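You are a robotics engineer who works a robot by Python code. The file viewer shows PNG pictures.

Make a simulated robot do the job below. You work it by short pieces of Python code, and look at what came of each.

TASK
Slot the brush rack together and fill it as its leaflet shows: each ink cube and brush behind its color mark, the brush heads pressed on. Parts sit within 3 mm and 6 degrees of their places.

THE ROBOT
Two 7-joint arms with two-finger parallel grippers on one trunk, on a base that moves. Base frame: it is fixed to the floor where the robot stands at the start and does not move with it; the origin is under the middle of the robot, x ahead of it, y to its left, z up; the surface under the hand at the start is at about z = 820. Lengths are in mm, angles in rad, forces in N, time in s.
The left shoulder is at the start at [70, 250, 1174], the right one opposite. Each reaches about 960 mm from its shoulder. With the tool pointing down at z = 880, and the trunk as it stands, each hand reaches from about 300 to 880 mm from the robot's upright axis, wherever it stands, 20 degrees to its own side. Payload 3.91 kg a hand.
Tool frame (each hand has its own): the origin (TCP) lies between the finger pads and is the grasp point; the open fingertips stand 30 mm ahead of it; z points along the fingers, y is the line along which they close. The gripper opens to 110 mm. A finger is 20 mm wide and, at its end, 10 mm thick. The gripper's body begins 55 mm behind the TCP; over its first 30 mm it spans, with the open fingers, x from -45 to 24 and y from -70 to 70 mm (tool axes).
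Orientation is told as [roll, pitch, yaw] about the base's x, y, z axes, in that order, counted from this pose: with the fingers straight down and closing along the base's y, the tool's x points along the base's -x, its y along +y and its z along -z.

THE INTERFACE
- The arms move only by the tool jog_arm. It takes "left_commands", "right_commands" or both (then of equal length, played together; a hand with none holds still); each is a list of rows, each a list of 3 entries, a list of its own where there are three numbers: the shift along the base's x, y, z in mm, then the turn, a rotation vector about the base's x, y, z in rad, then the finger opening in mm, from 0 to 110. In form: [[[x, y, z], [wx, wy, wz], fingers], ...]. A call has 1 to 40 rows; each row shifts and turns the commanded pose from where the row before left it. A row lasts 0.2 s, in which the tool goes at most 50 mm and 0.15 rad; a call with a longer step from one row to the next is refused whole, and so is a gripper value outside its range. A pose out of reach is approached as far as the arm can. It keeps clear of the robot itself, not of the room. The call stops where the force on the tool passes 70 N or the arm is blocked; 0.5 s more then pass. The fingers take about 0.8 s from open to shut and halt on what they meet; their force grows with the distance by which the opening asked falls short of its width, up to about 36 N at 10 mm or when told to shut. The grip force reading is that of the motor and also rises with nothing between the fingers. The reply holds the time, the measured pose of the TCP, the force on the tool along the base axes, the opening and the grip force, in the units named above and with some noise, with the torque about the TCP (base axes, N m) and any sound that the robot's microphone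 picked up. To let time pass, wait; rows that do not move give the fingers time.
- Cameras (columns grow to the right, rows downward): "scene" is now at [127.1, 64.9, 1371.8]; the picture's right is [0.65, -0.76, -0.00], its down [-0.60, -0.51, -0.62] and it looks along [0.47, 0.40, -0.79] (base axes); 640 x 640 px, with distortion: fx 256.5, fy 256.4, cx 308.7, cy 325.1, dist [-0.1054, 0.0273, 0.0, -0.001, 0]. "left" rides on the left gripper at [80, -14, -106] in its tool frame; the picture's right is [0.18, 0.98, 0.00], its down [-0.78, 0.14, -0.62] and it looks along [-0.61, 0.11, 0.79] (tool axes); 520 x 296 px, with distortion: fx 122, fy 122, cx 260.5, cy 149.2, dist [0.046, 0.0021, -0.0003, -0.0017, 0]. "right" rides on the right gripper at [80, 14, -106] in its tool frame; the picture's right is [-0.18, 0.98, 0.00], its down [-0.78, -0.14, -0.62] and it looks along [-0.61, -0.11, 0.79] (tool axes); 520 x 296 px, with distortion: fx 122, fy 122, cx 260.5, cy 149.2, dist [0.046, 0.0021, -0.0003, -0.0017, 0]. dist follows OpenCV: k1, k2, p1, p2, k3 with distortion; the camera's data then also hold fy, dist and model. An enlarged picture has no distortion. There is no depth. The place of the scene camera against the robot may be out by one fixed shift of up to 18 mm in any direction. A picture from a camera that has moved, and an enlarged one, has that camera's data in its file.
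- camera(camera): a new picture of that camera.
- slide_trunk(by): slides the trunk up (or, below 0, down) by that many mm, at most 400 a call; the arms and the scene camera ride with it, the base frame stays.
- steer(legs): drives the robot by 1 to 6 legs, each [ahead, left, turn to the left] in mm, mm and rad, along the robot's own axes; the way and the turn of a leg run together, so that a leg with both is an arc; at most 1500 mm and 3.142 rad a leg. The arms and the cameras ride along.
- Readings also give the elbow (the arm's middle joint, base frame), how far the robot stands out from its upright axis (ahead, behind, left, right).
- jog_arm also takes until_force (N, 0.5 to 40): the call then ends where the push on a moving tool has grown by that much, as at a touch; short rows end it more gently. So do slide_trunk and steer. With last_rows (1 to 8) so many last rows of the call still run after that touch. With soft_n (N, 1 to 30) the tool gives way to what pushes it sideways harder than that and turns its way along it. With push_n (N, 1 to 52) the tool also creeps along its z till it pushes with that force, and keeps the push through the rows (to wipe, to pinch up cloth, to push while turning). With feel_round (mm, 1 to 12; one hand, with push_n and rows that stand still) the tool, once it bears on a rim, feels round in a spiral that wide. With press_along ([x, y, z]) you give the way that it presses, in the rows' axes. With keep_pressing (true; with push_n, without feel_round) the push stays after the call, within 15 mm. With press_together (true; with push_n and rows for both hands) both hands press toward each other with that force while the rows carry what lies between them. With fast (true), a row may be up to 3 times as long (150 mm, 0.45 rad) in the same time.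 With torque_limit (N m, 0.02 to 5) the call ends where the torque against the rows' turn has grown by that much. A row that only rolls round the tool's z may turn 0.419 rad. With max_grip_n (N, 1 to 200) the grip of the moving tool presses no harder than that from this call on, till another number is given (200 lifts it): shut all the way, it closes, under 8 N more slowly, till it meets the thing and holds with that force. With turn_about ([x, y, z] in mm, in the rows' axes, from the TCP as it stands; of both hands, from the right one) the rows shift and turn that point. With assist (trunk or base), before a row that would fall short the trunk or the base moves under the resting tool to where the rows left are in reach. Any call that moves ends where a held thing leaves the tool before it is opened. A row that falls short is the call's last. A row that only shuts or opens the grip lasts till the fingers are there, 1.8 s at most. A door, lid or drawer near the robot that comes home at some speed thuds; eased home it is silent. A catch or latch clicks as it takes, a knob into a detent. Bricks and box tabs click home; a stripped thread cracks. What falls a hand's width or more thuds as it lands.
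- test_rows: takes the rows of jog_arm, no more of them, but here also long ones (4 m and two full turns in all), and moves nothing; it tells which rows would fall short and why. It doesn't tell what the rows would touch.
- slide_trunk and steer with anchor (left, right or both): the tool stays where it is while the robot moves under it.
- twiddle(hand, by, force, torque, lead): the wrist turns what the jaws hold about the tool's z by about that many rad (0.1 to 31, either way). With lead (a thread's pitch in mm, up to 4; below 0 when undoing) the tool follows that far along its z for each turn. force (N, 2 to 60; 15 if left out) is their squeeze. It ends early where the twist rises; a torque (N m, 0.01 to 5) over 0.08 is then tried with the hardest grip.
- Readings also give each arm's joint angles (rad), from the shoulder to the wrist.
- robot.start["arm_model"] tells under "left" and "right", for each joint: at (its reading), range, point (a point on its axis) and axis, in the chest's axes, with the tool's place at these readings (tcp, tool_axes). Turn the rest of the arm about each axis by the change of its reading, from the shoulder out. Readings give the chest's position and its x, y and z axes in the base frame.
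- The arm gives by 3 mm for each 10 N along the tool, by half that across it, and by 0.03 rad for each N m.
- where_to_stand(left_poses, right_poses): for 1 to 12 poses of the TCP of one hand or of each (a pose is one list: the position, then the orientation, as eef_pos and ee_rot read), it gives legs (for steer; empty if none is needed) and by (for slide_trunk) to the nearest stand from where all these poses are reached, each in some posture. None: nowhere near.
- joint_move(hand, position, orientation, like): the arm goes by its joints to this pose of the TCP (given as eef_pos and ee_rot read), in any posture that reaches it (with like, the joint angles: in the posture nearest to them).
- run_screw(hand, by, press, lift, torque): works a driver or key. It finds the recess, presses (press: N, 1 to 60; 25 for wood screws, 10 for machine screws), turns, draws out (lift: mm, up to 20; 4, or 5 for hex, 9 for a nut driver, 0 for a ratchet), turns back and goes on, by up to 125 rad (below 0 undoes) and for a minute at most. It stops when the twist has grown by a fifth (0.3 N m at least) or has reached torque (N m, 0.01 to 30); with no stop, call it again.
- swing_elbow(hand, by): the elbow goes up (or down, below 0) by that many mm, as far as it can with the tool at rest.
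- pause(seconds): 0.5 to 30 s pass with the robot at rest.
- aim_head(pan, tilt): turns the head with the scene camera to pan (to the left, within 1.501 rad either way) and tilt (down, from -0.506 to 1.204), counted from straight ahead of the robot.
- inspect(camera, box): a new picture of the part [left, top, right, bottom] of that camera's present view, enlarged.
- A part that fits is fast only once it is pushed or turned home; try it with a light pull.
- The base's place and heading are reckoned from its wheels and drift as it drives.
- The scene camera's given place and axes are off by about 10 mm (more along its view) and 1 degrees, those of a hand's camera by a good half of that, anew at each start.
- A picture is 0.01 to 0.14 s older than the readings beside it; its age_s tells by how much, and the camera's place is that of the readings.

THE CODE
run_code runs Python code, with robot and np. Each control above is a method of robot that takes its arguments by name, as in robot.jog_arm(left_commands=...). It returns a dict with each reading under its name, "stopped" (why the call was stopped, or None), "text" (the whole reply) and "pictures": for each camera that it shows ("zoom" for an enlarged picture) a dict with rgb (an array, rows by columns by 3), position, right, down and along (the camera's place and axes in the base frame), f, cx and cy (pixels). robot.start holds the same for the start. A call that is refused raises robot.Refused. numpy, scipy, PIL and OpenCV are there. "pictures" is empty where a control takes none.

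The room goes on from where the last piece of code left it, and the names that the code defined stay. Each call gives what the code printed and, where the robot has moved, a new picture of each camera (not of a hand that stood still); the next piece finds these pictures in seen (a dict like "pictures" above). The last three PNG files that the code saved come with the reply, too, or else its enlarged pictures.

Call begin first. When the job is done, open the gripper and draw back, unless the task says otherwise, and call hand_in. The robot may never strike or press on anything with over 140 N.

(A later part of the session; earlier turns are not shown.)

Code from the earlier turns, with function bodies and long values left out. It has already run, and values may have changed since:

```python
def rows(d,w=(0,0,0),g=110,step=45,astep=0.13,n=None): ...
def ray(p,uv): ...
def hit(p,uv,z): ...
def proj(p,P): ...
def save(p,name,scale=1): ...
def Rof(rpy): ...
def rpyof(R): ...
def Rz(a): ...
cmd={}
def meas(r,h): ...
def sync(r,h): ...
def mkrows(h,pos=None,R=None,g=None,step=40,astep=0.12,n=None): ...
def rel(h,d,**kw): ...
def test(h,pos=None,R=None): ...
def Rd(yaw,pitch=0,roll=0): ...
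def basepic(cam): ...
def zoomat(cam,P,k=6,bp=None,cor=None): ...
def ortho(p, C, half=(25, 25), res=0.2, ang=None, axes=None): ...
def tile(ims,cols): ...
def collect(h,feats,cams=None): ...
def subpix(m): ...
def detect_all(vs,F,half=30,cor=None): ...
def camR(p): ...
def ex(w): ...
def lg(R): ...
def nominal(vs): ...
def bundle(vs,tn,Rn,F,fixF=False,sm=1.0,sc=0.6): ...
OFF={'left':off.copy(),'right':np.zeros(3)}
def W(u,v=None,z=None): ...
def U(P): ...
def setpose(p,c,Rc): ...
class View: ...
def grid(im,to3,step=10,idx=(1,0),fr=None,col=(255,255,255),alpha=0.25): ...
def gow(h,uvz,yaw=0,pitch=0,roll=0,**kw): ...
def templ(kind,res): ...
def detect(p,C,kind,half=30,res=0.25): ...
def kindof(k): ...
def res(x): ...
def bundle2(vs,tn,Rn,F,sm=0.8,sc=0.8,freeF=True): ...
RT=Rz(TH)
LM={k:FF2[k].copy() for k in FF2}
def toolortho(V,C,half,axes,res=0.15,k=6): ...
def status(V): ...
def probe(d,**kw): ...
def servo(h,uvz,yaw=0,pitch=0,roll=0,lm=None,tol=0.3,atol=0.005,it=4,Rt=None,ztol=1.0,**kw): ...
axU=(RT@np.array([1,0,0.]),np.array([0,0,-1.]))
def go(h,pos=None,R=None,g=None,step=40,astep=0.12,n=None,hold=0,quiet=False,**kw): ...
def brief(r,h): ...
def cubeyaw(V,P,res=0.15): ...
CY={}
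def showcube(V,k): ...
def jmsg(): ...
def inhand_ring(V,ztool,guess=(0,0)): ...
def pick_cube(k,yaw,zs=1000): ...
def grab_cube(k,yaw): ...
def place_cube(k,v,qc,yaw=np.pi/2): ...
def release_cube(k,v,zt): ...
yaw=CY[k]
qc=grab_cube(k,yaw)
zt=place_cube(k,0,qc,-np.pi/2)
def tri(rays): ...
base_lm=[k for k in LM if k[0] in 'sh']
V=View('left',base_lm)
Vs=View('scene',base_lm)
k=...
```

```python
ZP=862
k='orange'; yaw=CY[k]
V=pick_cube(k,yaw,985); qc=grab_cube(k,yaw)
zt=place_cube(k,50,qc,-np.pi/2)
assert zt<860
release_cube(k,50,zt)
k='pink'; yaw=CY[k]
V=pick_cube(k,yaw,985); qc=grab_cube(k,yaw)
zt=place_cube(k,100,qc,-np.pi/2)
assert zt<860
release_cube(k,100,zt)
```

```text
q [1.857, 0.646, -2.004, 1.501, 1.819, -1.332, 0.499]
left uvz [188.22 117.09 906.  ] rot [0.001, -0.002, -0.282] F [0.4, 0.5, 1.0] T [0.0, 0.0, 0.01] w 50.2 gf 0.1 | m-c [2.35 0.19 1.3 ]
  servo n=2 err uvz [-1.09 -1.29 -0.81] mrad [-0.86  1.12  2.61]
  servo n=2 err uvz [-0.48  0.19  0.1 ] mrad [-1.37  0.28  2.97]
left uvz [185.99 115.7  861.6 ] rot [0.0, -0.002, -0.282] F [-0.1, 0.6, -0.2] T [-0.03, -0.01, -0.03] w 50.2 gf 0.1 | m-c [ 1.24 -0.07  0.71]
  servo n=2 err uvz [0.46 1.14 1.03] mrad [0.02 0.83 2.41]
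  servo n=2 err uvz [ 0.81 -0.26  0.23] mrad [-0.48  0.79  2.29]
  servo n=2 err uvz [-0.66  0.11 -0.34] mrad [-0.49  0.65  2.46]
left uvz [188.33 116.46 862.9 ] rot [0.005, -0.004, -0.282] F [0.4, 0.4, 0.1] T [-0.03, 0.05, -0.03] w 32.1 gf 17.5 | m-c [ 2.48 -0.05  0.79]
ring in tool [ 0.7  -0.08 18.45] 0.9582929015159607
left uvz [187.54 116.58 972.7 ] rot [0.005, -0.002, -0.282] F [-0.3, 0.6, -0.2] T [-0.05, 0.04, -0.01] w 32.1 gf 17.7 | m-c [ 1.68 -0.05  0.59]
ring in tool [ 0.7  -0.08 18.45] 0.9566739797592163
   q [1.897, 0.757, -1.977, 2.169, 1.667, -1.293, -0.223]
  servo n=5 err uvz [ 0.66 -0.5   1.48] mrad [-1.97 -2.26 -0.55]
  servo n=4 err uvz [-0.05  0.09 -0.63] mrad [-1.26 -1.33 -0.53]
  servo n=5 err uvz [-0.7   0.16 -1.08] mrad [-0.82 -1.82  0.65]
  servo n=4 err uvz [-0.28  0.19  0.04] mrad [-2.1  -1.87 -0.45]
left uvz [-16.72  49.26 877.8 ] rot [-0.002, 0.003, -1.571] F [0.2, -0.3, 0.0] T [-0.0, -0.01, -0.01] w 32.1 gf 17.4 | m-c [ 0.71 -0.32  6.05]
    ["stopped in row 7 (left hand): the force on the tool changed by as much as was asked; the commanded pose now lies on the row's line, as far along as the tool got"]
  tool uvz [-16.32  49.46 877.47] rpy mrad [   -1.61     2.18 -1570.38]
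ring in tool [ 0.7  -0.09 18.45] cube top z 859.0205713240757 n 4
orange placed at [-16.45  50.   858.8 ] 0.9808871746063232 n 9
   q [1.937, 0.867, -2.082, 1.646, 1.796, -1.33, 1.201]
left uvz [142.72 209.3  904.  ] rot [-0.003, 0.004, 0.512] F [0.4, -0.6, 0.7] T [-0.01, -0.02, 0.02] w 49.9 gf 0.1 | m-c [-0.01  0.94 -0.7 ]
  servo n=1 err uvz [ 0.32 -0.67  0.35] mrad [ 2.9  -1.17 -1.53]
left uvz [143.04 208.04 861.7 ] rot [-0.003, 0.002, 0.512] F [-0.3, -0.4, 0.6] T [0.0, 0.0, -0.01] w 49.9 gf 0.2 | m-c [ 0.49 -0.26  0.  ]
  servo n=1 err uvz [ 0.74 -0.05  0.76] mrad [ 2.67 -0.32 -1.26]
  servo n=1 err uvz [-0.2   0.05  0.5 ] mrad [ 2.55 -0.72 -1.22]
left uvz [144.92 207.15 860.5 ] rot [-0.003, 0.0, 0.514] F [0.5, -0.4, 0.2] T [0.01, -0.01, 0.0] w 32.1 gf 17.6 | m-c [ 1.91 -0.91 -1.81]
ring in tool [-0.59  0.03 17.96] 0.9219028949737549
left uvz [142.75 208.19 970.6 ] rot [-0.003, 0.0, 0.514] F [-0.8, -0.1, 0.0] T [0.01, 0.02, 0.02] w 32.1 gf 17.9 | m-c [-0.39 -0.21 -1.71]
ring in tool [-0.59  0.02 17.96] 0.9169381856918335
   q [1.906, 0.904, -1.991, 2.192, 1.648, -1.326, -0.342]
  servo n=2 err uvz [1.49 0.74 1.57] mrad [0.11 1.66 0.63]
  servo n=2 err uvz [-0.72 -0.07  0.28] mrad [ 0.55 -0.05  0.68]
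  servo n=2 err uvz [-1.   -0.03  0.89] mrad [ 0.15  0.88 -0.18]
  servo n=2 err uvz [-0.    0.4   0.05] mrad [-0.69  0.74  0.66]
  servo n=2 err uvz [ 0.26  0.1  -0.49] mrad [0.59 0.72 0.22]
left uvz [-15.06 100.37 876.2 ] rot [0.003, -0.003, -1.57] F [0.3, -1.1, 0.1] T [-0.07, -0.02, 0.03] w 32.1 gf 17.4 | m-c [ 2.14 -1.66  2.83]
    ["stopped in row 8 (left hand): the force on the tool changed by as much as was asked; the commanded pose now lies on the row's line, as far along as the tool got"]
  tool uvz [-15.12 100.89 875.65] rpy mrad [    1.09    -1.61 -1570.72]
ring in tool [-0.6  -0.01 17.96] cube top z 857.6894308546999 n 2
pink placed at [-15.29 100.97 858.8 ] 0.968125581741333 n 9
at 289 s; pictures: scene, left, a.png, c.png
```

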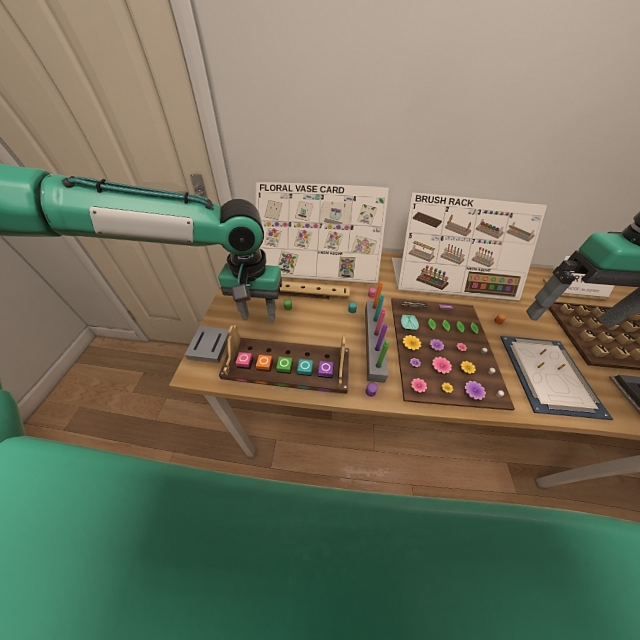

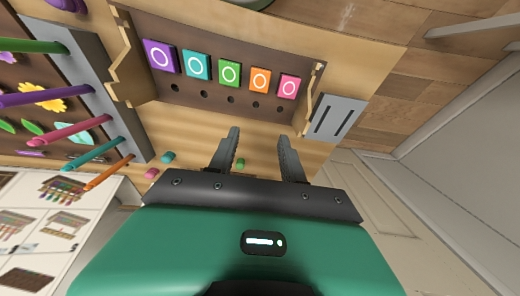

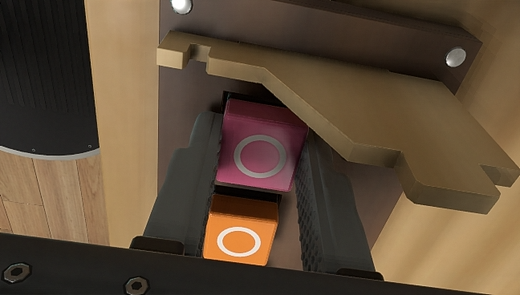

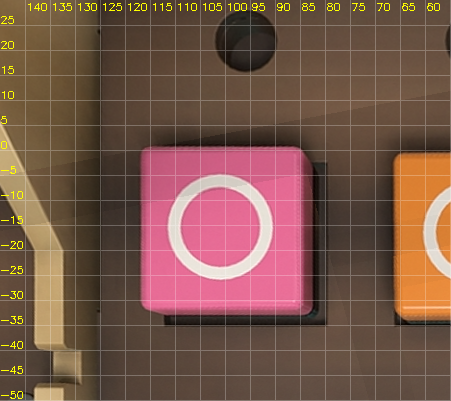

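```python
V=View('left',base_lm); Vs=View('scene',base_lm)
for k in ['purple','teal','green','orange','pink']:
    rr=[]
    for VV in [V,Vs]:
        P,s,_=detect(VV.zoom(LM[k]),LM[k],'ring',20); rr.append((VV.c,P-VV.c))
    P,e=tri(rr); print(k,U(P),e); LM[k]=P
im,to3=Vs.ortho(W(430,172,940),(130,140),0.4,k=4,axes=axU); save(grid(im,to3,20,idx=(0,2)),'a.png')
im,to3=V.ortho(W(0,0,859.5),(160,65),0.25,k=4); save(grid(im,to3,10),'b.png')
im,to3=Vs.ortho(W(400,208,835),(170,35),0.25,k=6,axes=axU); save(grid(im,to3,10,idx=(0,2)),'c.png')
```

```text
left refined with ['h0', 'h1', 'h2', 'h3', 'h4'] shift [ 0.05 -0.11 -0.15 -0.35 -0.1   0.38] res 0.03
scene refined with ['sNR', 'h0', 'h1', 'h2', 'h3', 'h4'] shift [ 0.46  0.87 -1.29 -0.49 -1.05 -0.65] res 0.08
purple [-16.44 -99.65 858.77] [0.03, 0.03]
teal [-17.08 -50.38 859.  ] [0.04, 0.04]
green [-16.26  -0.29 858.78] [0.01, 0.01]
orange [-16.6   49.97 859.03] [0.02, 0.02]
pink [-15.45 100.99 859.05] [0.01, 0.01]
at 289 s; pictures: a.png, b.png, c.png
```

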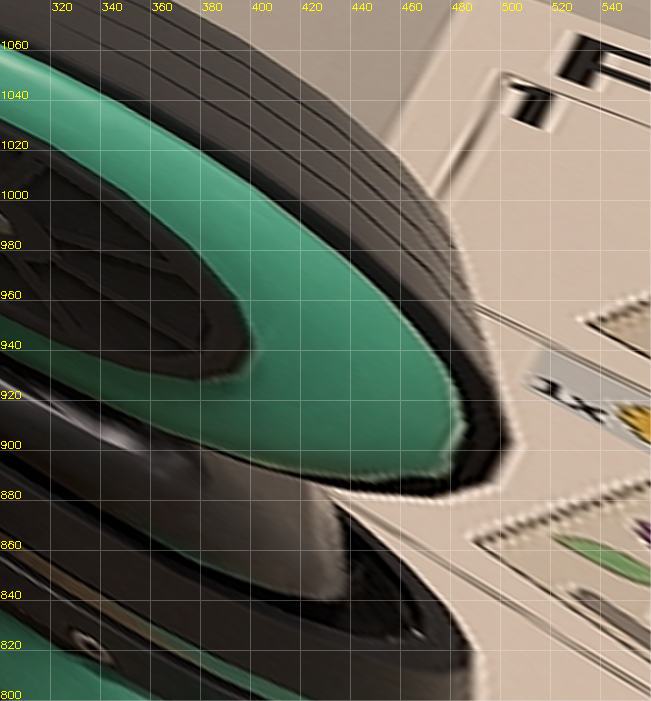

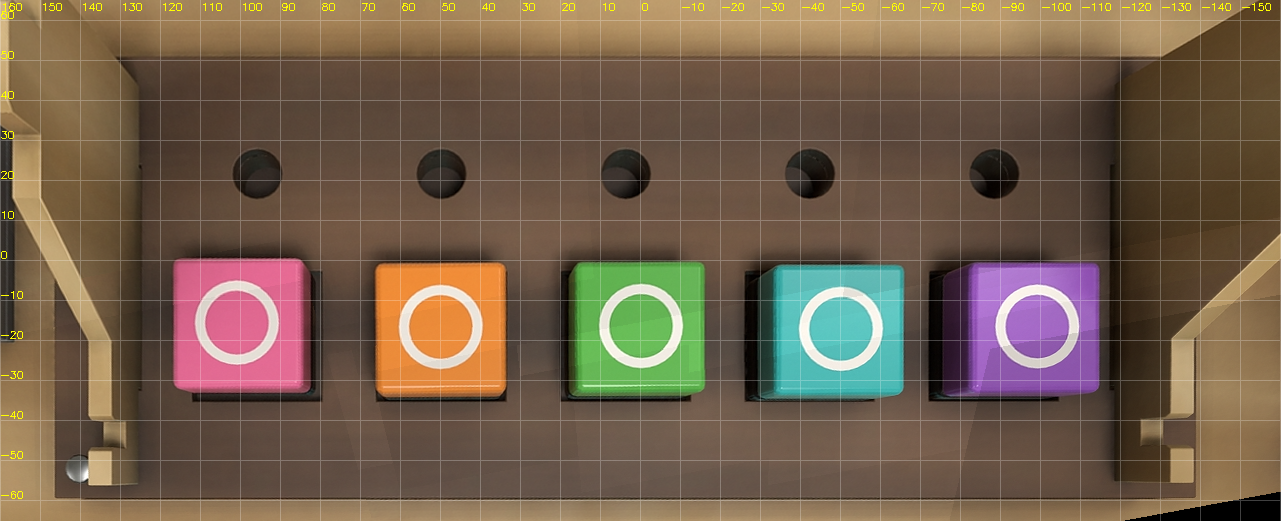

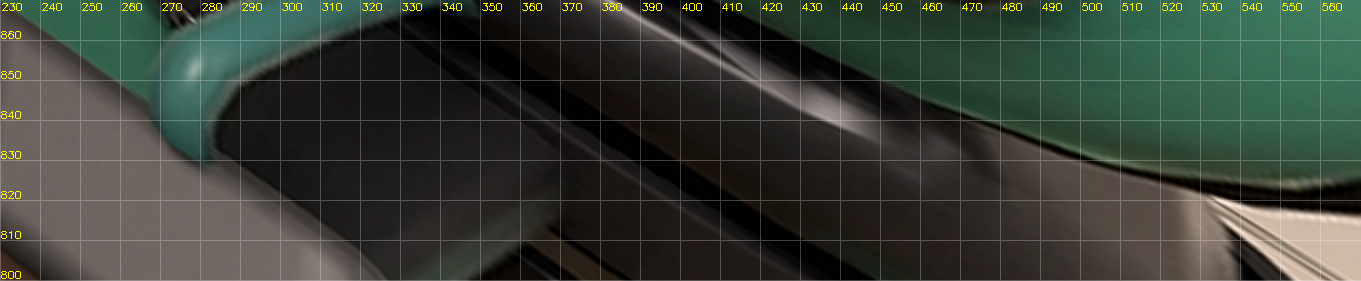

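```python
r=gow('left',[200,300,960],yaw=-0.9,pitch=-0.2,g=60,hold=1)
V3=View('left',list(LM)); status(V3); print(U(V3.c))
Vs=View('scene',list(LM))
im,to3=V3.ortho(W(300,214,835),(70,25),0.125,k=6,axes=axU); save(grid(im,to3,5,idx=(0,2)),'a.png')
im,to3=V3.ortho(W(400,214,835),(170,30),0.25,k=6,axes=axU); save(grid(im,to3,10,idx=(0,2)),'b.png')
im,to3=Vs.ortho(W(400,208,835),(170,35),0.25,k=6,axes=axU); save(grid(im,to3,10,idx=(0,2)),'c.png')
```

```text
left uvz [199.68 299.79 960.9 ] rot [-0.001, -0.205, -0.903] F [1.1, -0.5, 0.2] T [-0.02, 0.02, 0.02] w 59.9 gf 0.1 | m-c [ 1.21 -0.75  1.2 ]
left refined with ['h2', 'h3', 'h4', 'purple', 'teal', 'green'] shift [-0.21  1.13  0.32 -1.2   0.36 -1.31] res 0.39
  tool uvz [199.29 301.53 960.35] rpy mrad [  -2.38 -203.35 -902.98]
[ 126.    374.99 1046.93]
scene refined with ['sNR', 'h0', 'h1', 'h2', 'h3', 'h4', 'purple', 'teal', 'green', 'orange', 'pink'] shift [ 0.82  0.96 -1.36 -0.3  -0.81 -0.31] res 0.1
at 291 s; pictures: scene, left, a.png, b.png, c.png
```

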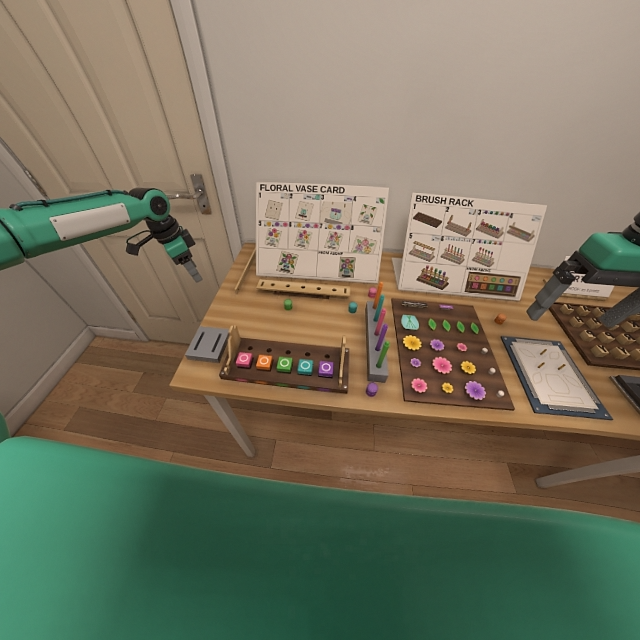

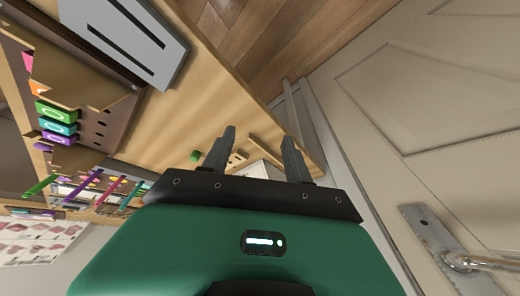

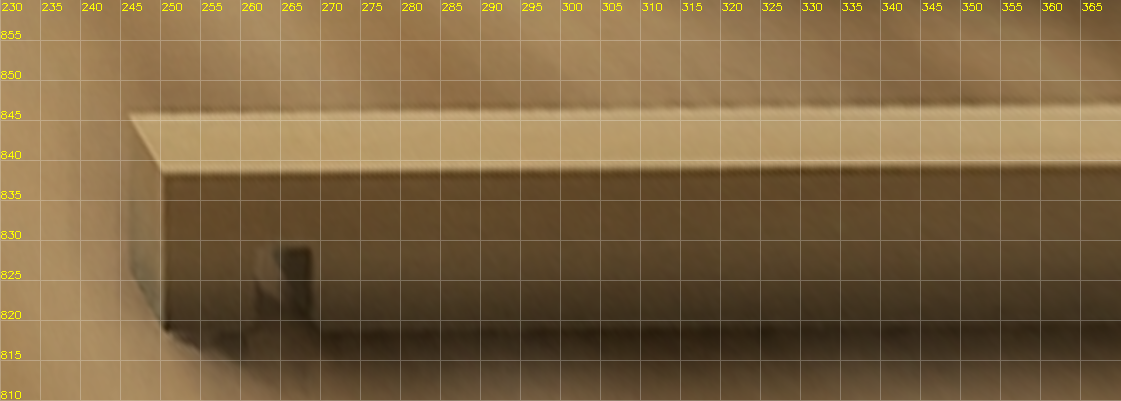

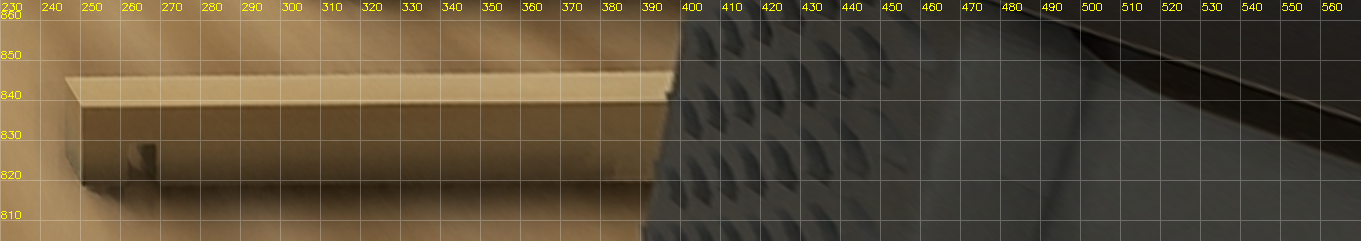

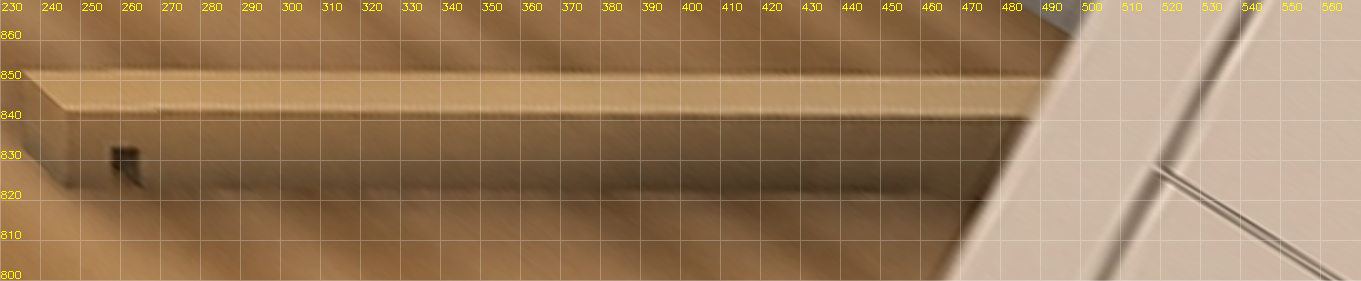

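```python
r=gow('left',[300,215,950],yaw=-0.006,g=28,hold=1)
r=go('left',W(350,211,900)-OFF['left'],step=20,hold=1,until_force=5); jmsg()
V=View('left',list(LM)); q,_=status(V)
im,to3=V.ortho(W(310,211,841.8),(25,80),0.2); save(grid(im,to3,5),'a.png')
Vs=View('scene'); save(Vs.zoom(W(360,200,920),4),'b.png')
```

```text
left uvz [302.47 214.1  949.8 ] rot [-0.003, -0.001, -0.007] F [0.9, 0.3, 0.6] T [0.02, -0.0, 0.0] w 28.1 gf 0.1 | m-c [ 4.08 -1.02  0.1 ]
left uvz [349.37 209.24 899.2 ] rot [-0.003, -0.001, -0.007] F [-0.3, -0.2, -0.7] T [-0.01, 0.01, -0.01] w 28.1 gf 0.2 | m-c [ 1.13 -2.34 -0.5 ]
   q [1.545, 0.295, -1.958, 0.431, 1.925, -1.382, 0.094]
left refined with [] shift [0. 0. 0. 0. 0. 0.] res None
  tool uvz [350.02 209.92 899.23] rpy mrad [-1.26 -0.32 -6.91]
at 298 s; pictures: scene, left, a.png, b.png
```

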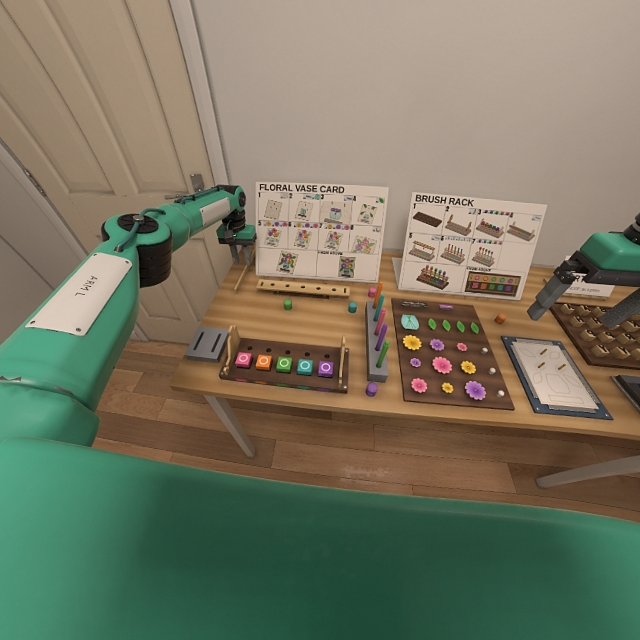

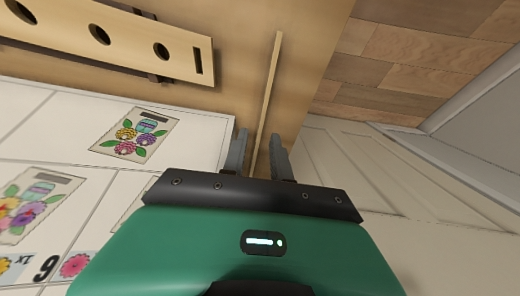

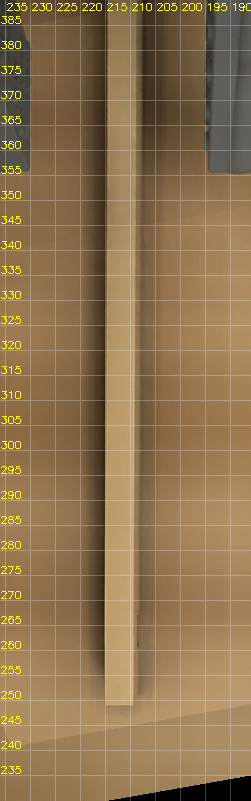

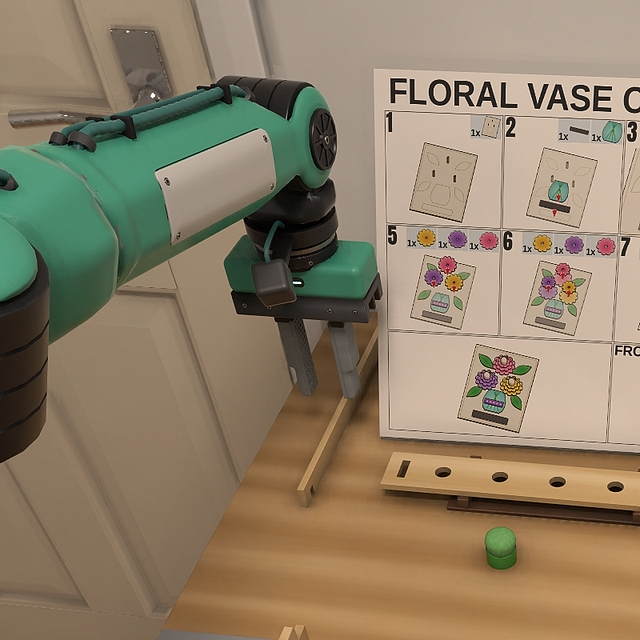

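```python
tgt=cmd['left'][0]+RT@np.array([-3,1.6,864.6-899.5])
test('left',tgt)
r=go('left',tgt,step=8,hold=2,until_force=4); jmsg()
V=View('left',list(LM),verbose=False); q,_=status(V)
im,to3,fr=toolortho(V,[50,0,q[2]-841.8],(20,60),([0,1,0],[1,0,0]),res=0.15); a=grid(im,to3,5,idx=(1,0),fr=fr)
Vs=View('scene',list(LM),verbose=False); 
im,to3=Vs.ortho(W(330,208.7,845),(45,35),0.125,k=6,axes=axU); save(grid(im,to3,5,idx=(0,2)),'c.png')
save(a,'a.png')
```

```text
every row is in reach
left uvz [347.17 212.8  864.7 ] rot [-0.003, -0.001, -0.007] F [-0.7, 0.7, 0.7] T [0.01, -0.0, 0.01] w 28.1 gf 0.0 | m-c [ 1.64 -0.28 -0.1 ]
   q [1.491, 0.286, -1.939, 0.4, 1.908, -1.346, 0.079]
  tool uvz [346.99 212.58 865.11] rpy mrad [-2.25 -0.66 -6.87]
at 300 s; pictures: scene, left, c.png, a.png
```

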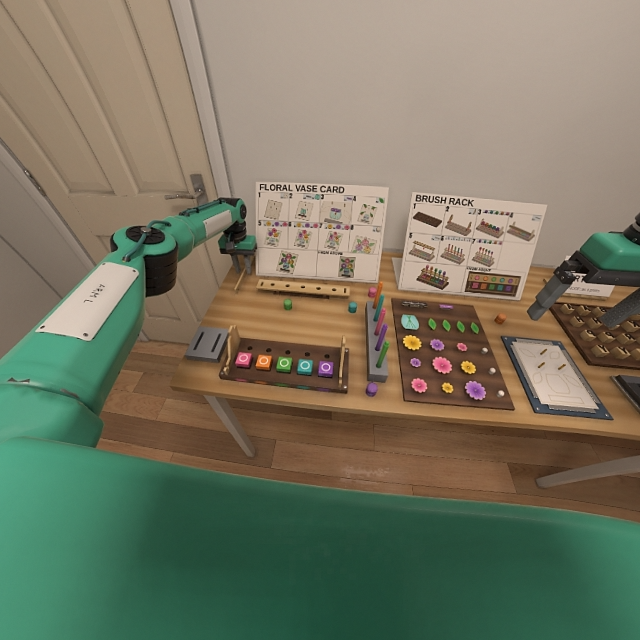

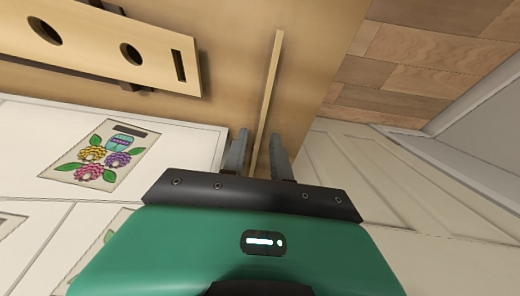

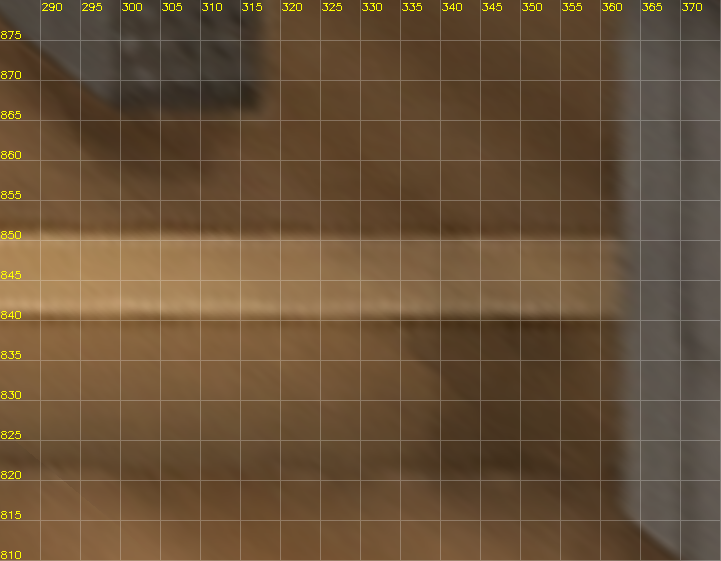

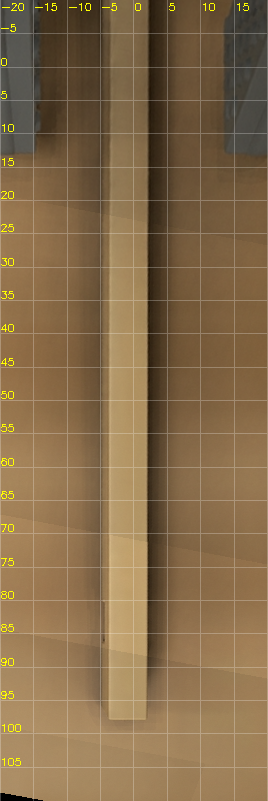

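```python
r=rel('left',RT@np.array([0,-0.9,-0.7]),g=12,hold=2)
r=go('left',g=0,hold=4,max_grip_n=200)
V=View('left',list(LM),verbose=False); q,_=status(V); zr=q[2]-841.8; print('rail top in tool z',zr)
def railview(V):
    im,to3,fr=toolortho(V,[50,0,zr],(20,60),([0,1,0],[1,0,0]),res=0.15); return grid(im,to3,5,idx=(1,0),fr=fr)
a=railview(V)
r=rel('left',[0,0,15],step=3,hold=3)
V=View('left',list(LM),verbose=False); q,_=status(V); b=railview(V)
save(tile([a,b],2),'a.png')
Vs=View('scene',list(LM),verbose=False); 
im,to3=Vs.ortho(W(390,208.7,850),(160,35),0.25,k=6,axes=axU); save(grid(im,to3,10,idx=(0,2)),'c.png')
```

```text
left uvz [348.66 209.95 864.6 ] rot [0.0, 0.004, -0.007] F [-0.9, 0.8, 0.8] T [0.02, 0.01, -0.02] w 13.0 gf 0.0 | m-c [ 3.4  -1.99  0.5 ]
left uvz [348.3  210.91 864.5 ] rot [0.002, -0.003, -0.009] F [0.3, -0.3, -0.4] T [-0.01, 0.0, 0.01] w 4.6 gf 36.2 | m-c [ 2.9  -1.09  0.4 ]
  tool uvz [347.73 211.07 864.02] rpy mrad [ 1.02 -2.42 -7.11]
rail top in tool z 22.221407120411982
left uvz [348.56 209.96 879.4 ] rot [0.0, -0.003, -0.009] F [-0.2, 0.1, 0.1] T [0.03, 0.04, 0.01] w 4.6 gf 36.5 | m-c [ 3.3  -1.99  0.3 ]
  tool uvz [347.34 210.82 879.27] rpy mrad [ 0.36 -2.13 -7.62]
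at 304 s; pictures: scene, left, a.png, c.png
```

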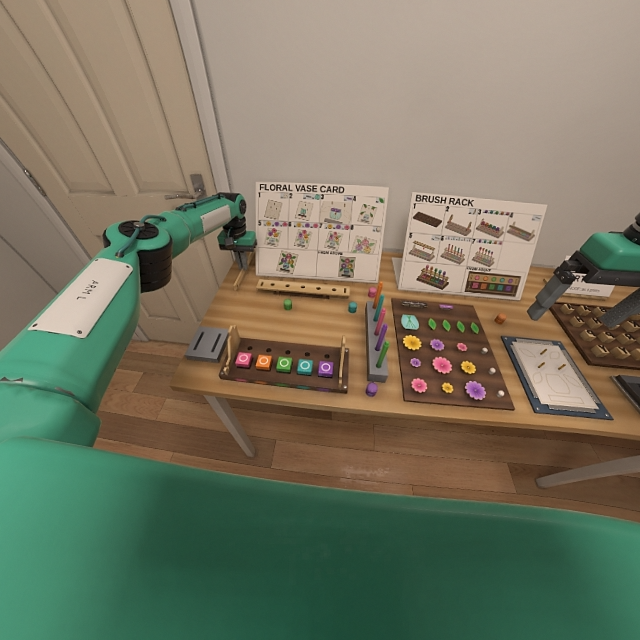

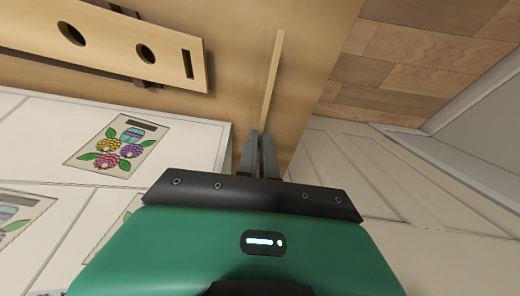

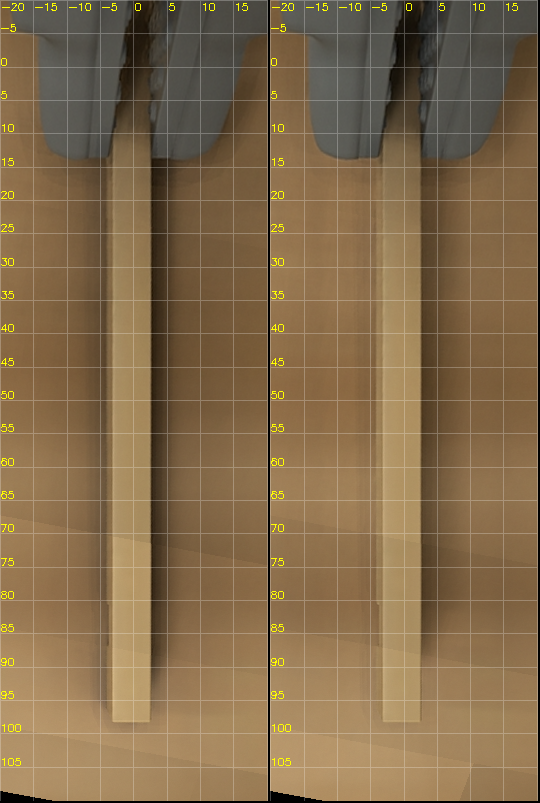

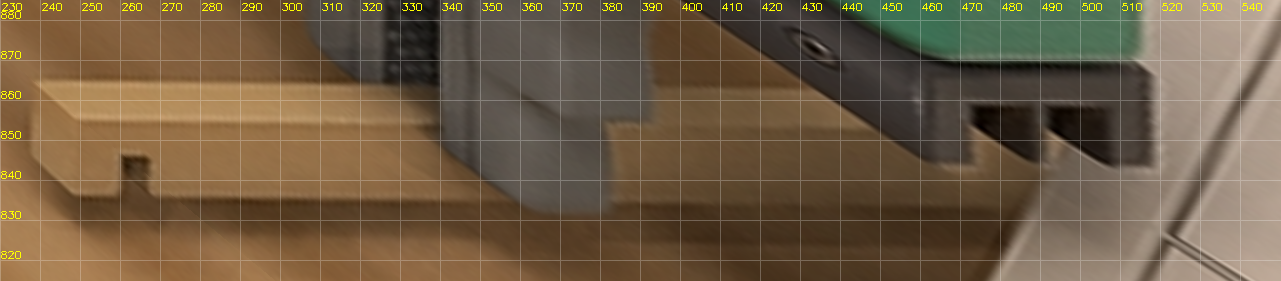

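```python
r=go('left',W(300,215,920)-OFF['left'],step=15,quiet=True)
r=go('left',W(120,215,1000)-OFF['left'],step=25,quiet=True)
r=gow('left',[80,150,1000],yaw=-np.pi/2,astep=0.08,quiet=True)
r=go('left',W(-42.8,51.8,1000)-OFF['left'],step=25,quiet=True)
r=rel('left',[0,0,-70],step=20,hold=2); jmsg()
V=servo('left',[-42.8,51.8,930],yaw=-np.pi/2,tol=1,atol=0.004)
q,_=status(V)
save(railview(V),'a.png')
Vs=View('scene',list(LM))
im,to3=Vs.ortho(W(q[0],0,q[2]-zr),(165,30),0.25,k=6); a=grid(im,to3,10)
axV=(RT@np.array([0,-1,0.]),np.array([0,0,-1.]))
im,to3=Vs.ortho(W(q[0]-3,0,880),(165,50),0.25,k=6,axes=axV); b=grid(im,to3,10,idx=(1,2))
save(tile([a,b],1),'b.png')
```

```text
left uvz [-40.96  52.77 929.2 ] rot [-0.002, -0.003, -1.568] F [-0.0, -0.9, -0.5] T [-0.01, -0.01, -0.03] w 4.6 gf 36.5 | m-c [ 3.17  0.73 -0.5 ]
   q [1.852, 0.761, -2.049, 2.234, 1.559, -1.223, -0.145]
  servo n=7 err uvz [-2.12  0.36  1.18] mrad [ 1.81 -0.91 -3.09]
  servo n=7 err uvz [1.07 0.08 0.04] mrad [ 1.89 -0.98 -2.2 ]
  servo n=7 err uvz [ 1.14  0.05 -0.07] mrad [ 1.55 -1.47 -2.6 ]
  servo n=6 err uvz [-0.15  0.17 -0.63] mrad [ 0.59 -1.59 -4.07]
  servo n=7 err uvz [-0.2   0.39 -0.39] mrad [ 1.14 -0.96 -2.58]
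  tool uvz [-42.6   51.41 930.39] rpy mrad [   -0.96    -1.14 -1568.22]
scene refined with ['sNR', 'h1', 'h2', 'h3', 'h4'] shift [ 0.33  0.67 -1.26  0.03 -1.11 -0.63] res 0.09
at 319 s; pictures: scene, left, a.png, b.png
```

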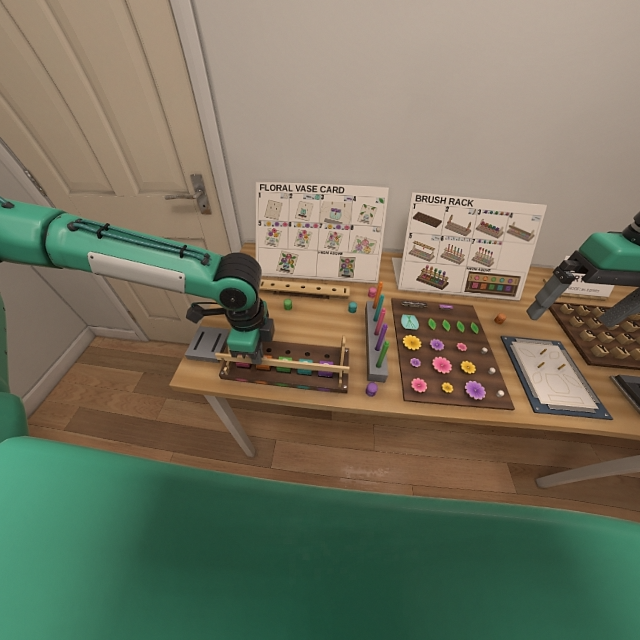

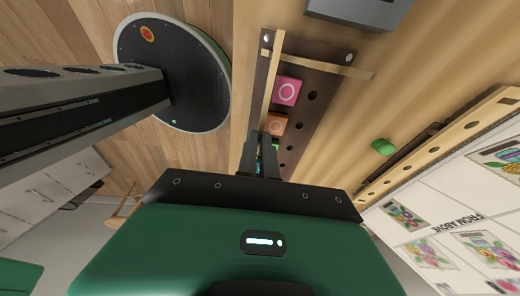

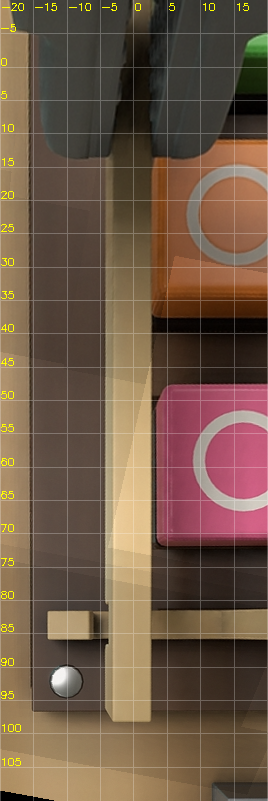

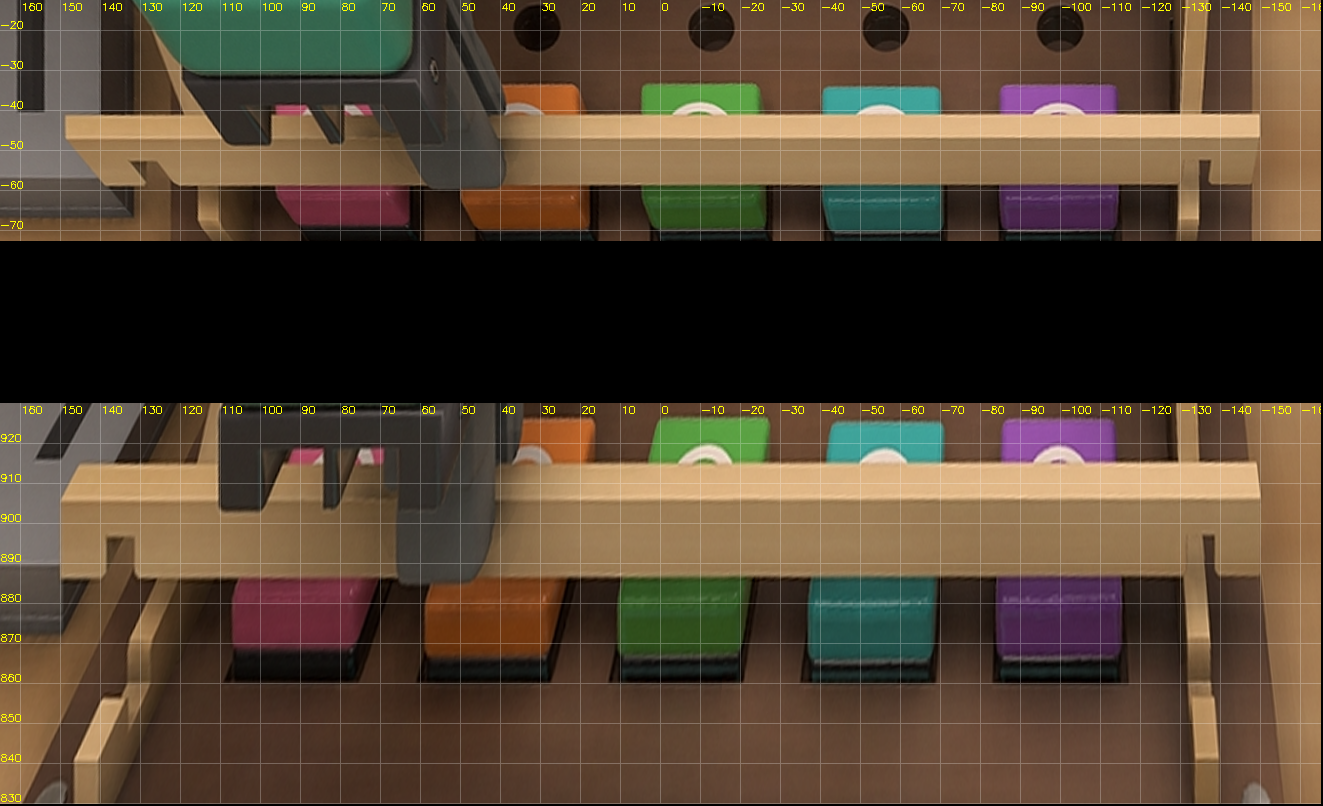

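```python
r=rel('left',[0,0,-25],step=10,hold=2)
V=servo('left',[-42.5,51.8,905.3],yaw=-np.pi/2,tol=0.35,atol=0.005,it=5)
q,_=status(V)
save(V.zoom(W(-43,135,865),5),'a.png')
Vs=View('scene',list(LM))
ims=[]
for v in [135,-135]:
    im,to3=Vs.ortho(W(-45.8,v,862),(25,30),0.1,k=6,axes=axV); ims.append(grid(im,to3,5,idx=(1,2)))
save(tile(ims,2),'b.png')
```

```text
left uvz [-43.56  51.64 906.2 ] rot [-0.003, -0.001, -1.566] F [-1.4, 0.3, 0.1] T [0.03, 0.03, 0.04] w 4.6 gf 36.0 | m-c [ 1.33 -1.29  0.84]
  servo n=7 err uvz [ 1.16 -0.6   0.36] mrad [ 1.46 -1.74 -2.7 ]
  servo n=7 err uvz [-0.22  0.38 -0.25] mrad [ 1.51 -1.01 -2.21]
  servo n=7 err uvz [-0.2   0.16 -0.43] mrad [ 1.39 -1.05 -2.64]
  tool uvz [-42.3   51.64 905.73] rpy mrad [   -1.05    -1.39 -1568.16]
scene refined with ['sNR', 'h2', 'h3', 'h4', 'purple', 'green'] shift [-0.17  0.07 -1.62  0.7  -2.16  0.04] res 0.11
at 321 s; pictures: scene, left, a.png, b.png
```

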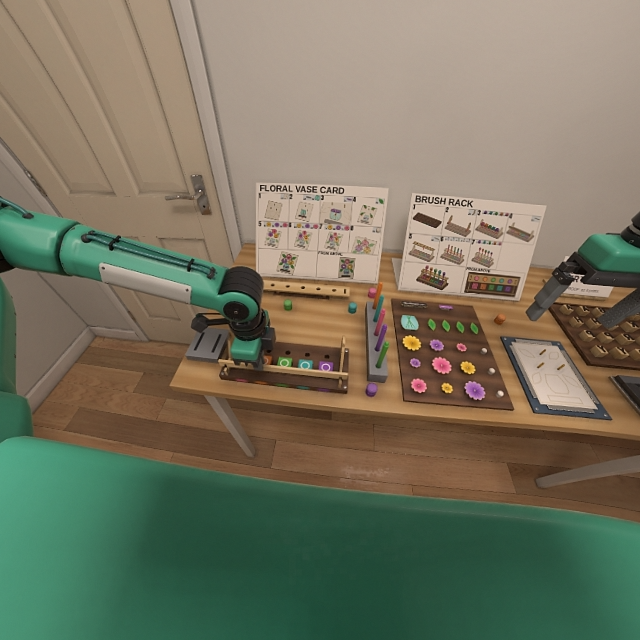

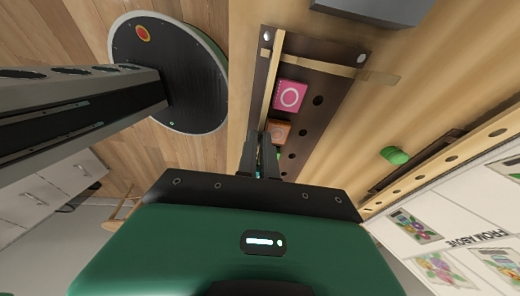

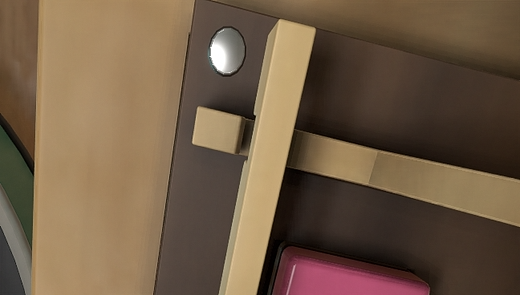

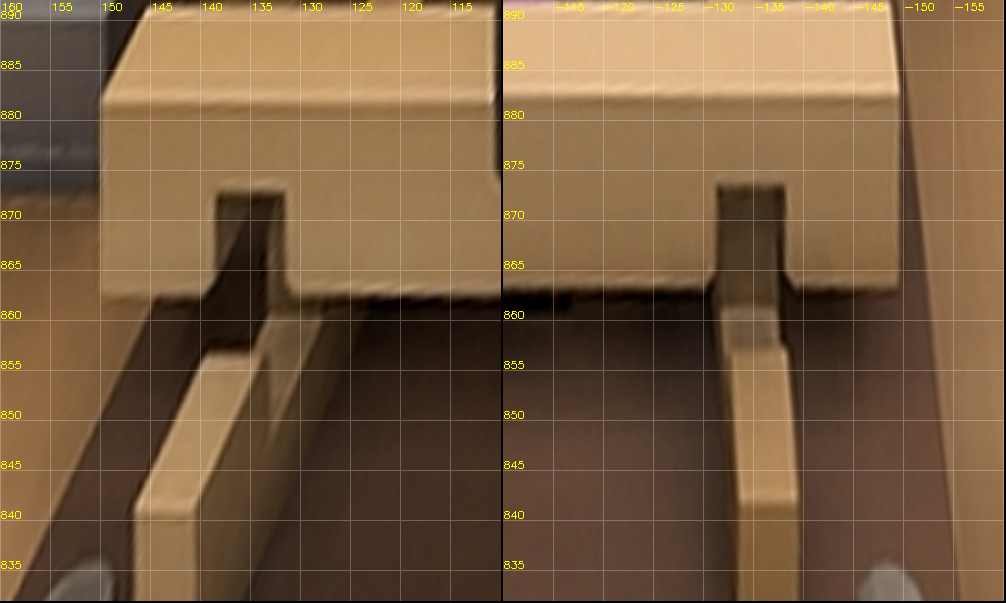

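```python
r=rel('left',[0,0,-15.5],step=1,hold=2,until_force=3)
V=View('left',list(LM),verbose=False); q,_=status(V)
def railends():
    Vs=View('scene',list(LM)); ims=[]
    for v in [135,-135]:
        im,to3=Vs.ortho(W(-45.8,v,857),(25,25),0.1,k=6,axes=axV); ims.append(grid(im,to3,5,idx=(1,2)))
    save(tile(ims,2),'b.png')
railends()
save(V.zoom(W(-43,90,865),2.5),'a.png')
```

```text
left uvz [-41.93  52.41 888.5 ] rot [-0.003, 0.002, -1.576] F [-0.5, 0.4, 0.2] T [0.03, 0.03, 0.02] w 4.6 gf 36.2 | m-c [ 1.8  -0.14 -1.52]
  tool uvz [-42.29  51.79 890.14] rpy mrad [   -1.31     0.27 -1576.04]
scene refined with ['sNR', 'h2', 'h3', 'h4', 'purple', 'teal', 'green'] shift [ 0.18  0.24 -1.41  0.71 -1.54 -0.27] res 0.12
at 325 s; pictures: scene, left, b.png, a.png
```

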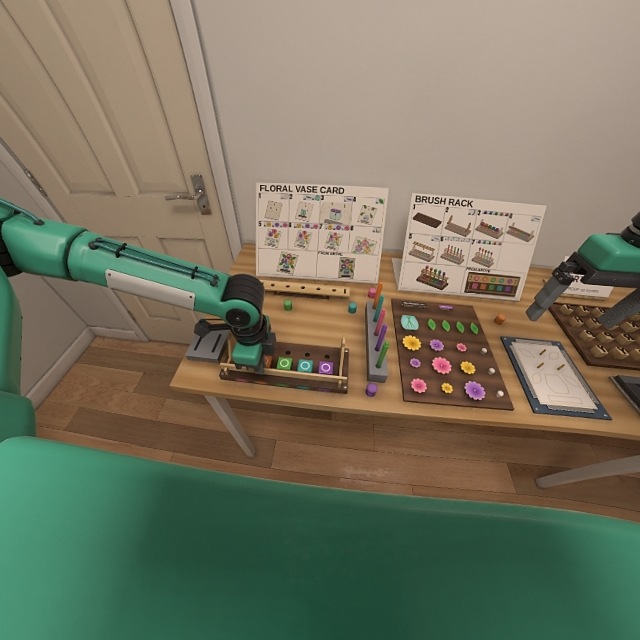

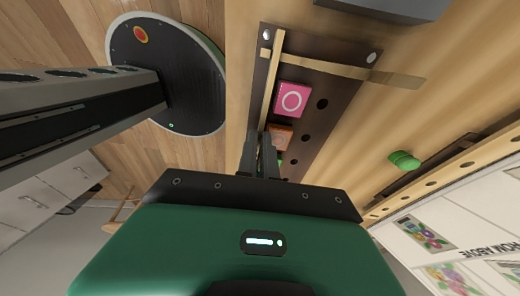

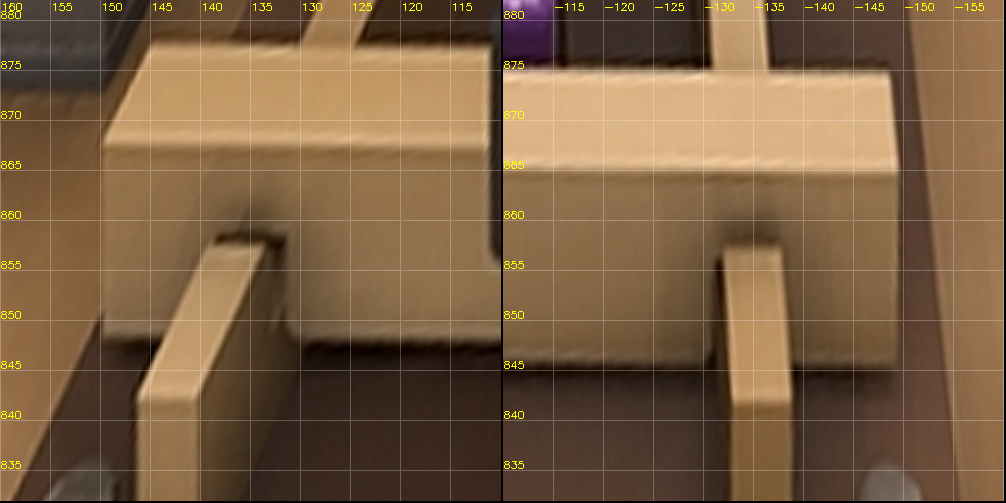

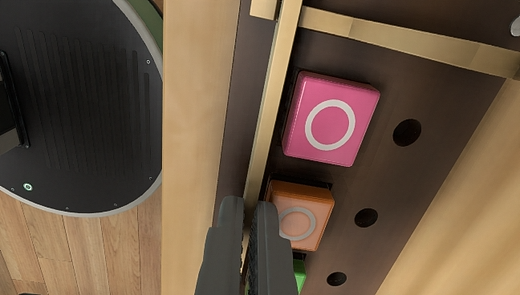

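```python
r=go('left',g=10,hold=4)
r=rel('left',[0,0,25],step=10,hold=1)
r=gow('left',[30,0,985],yaw=0,g=10,hold=1,quiet=True)
V=View('left',list(LM)); railends()
im,to3=V.ortho(W(-20,0,859.5),(160,45),0.25,k=4); save(grid(im,to3,10),'a.png')
```

```text
left uvz [-41.99  52.01 888.2 ] rot [-0.003, 0.002, -1.576] F [-1.1, -0.1, -0.1] T [0.01, -0.03, -0.01] w 9.3 gf 0.1 | m-c [ 1.8  -0.54 -1.82]
left uvz [-41.19  51.29 915.9 ] rot [-0.003, 0.002, -1.576] F [0.5, 0.5, 0.1] T [-0.03, -0.02, 0.03] w 9.3 gf 0.1 | m-c [ 2.7  -1.14  0.88]
left refined with ['h0', 'h1', 'h2', 'h3', 'h4', 'purple', 'teal', 'green', 'orange', 'pink'] shift [-0.31  0.38  0.4   0.24 -1.79 -0.03] res 0.11
scene refined with ['sNR', 'h0', 'h1', 'h2', 'h3', 'h4', 'purple', 'teal', 'green', 'orange', 'pink'] shift [ 0.73  1.18 -1.39 -0.76 -0.86 -0.44] res 0.17
at 331 s; pictures: scene, left, b.png, a.png
```

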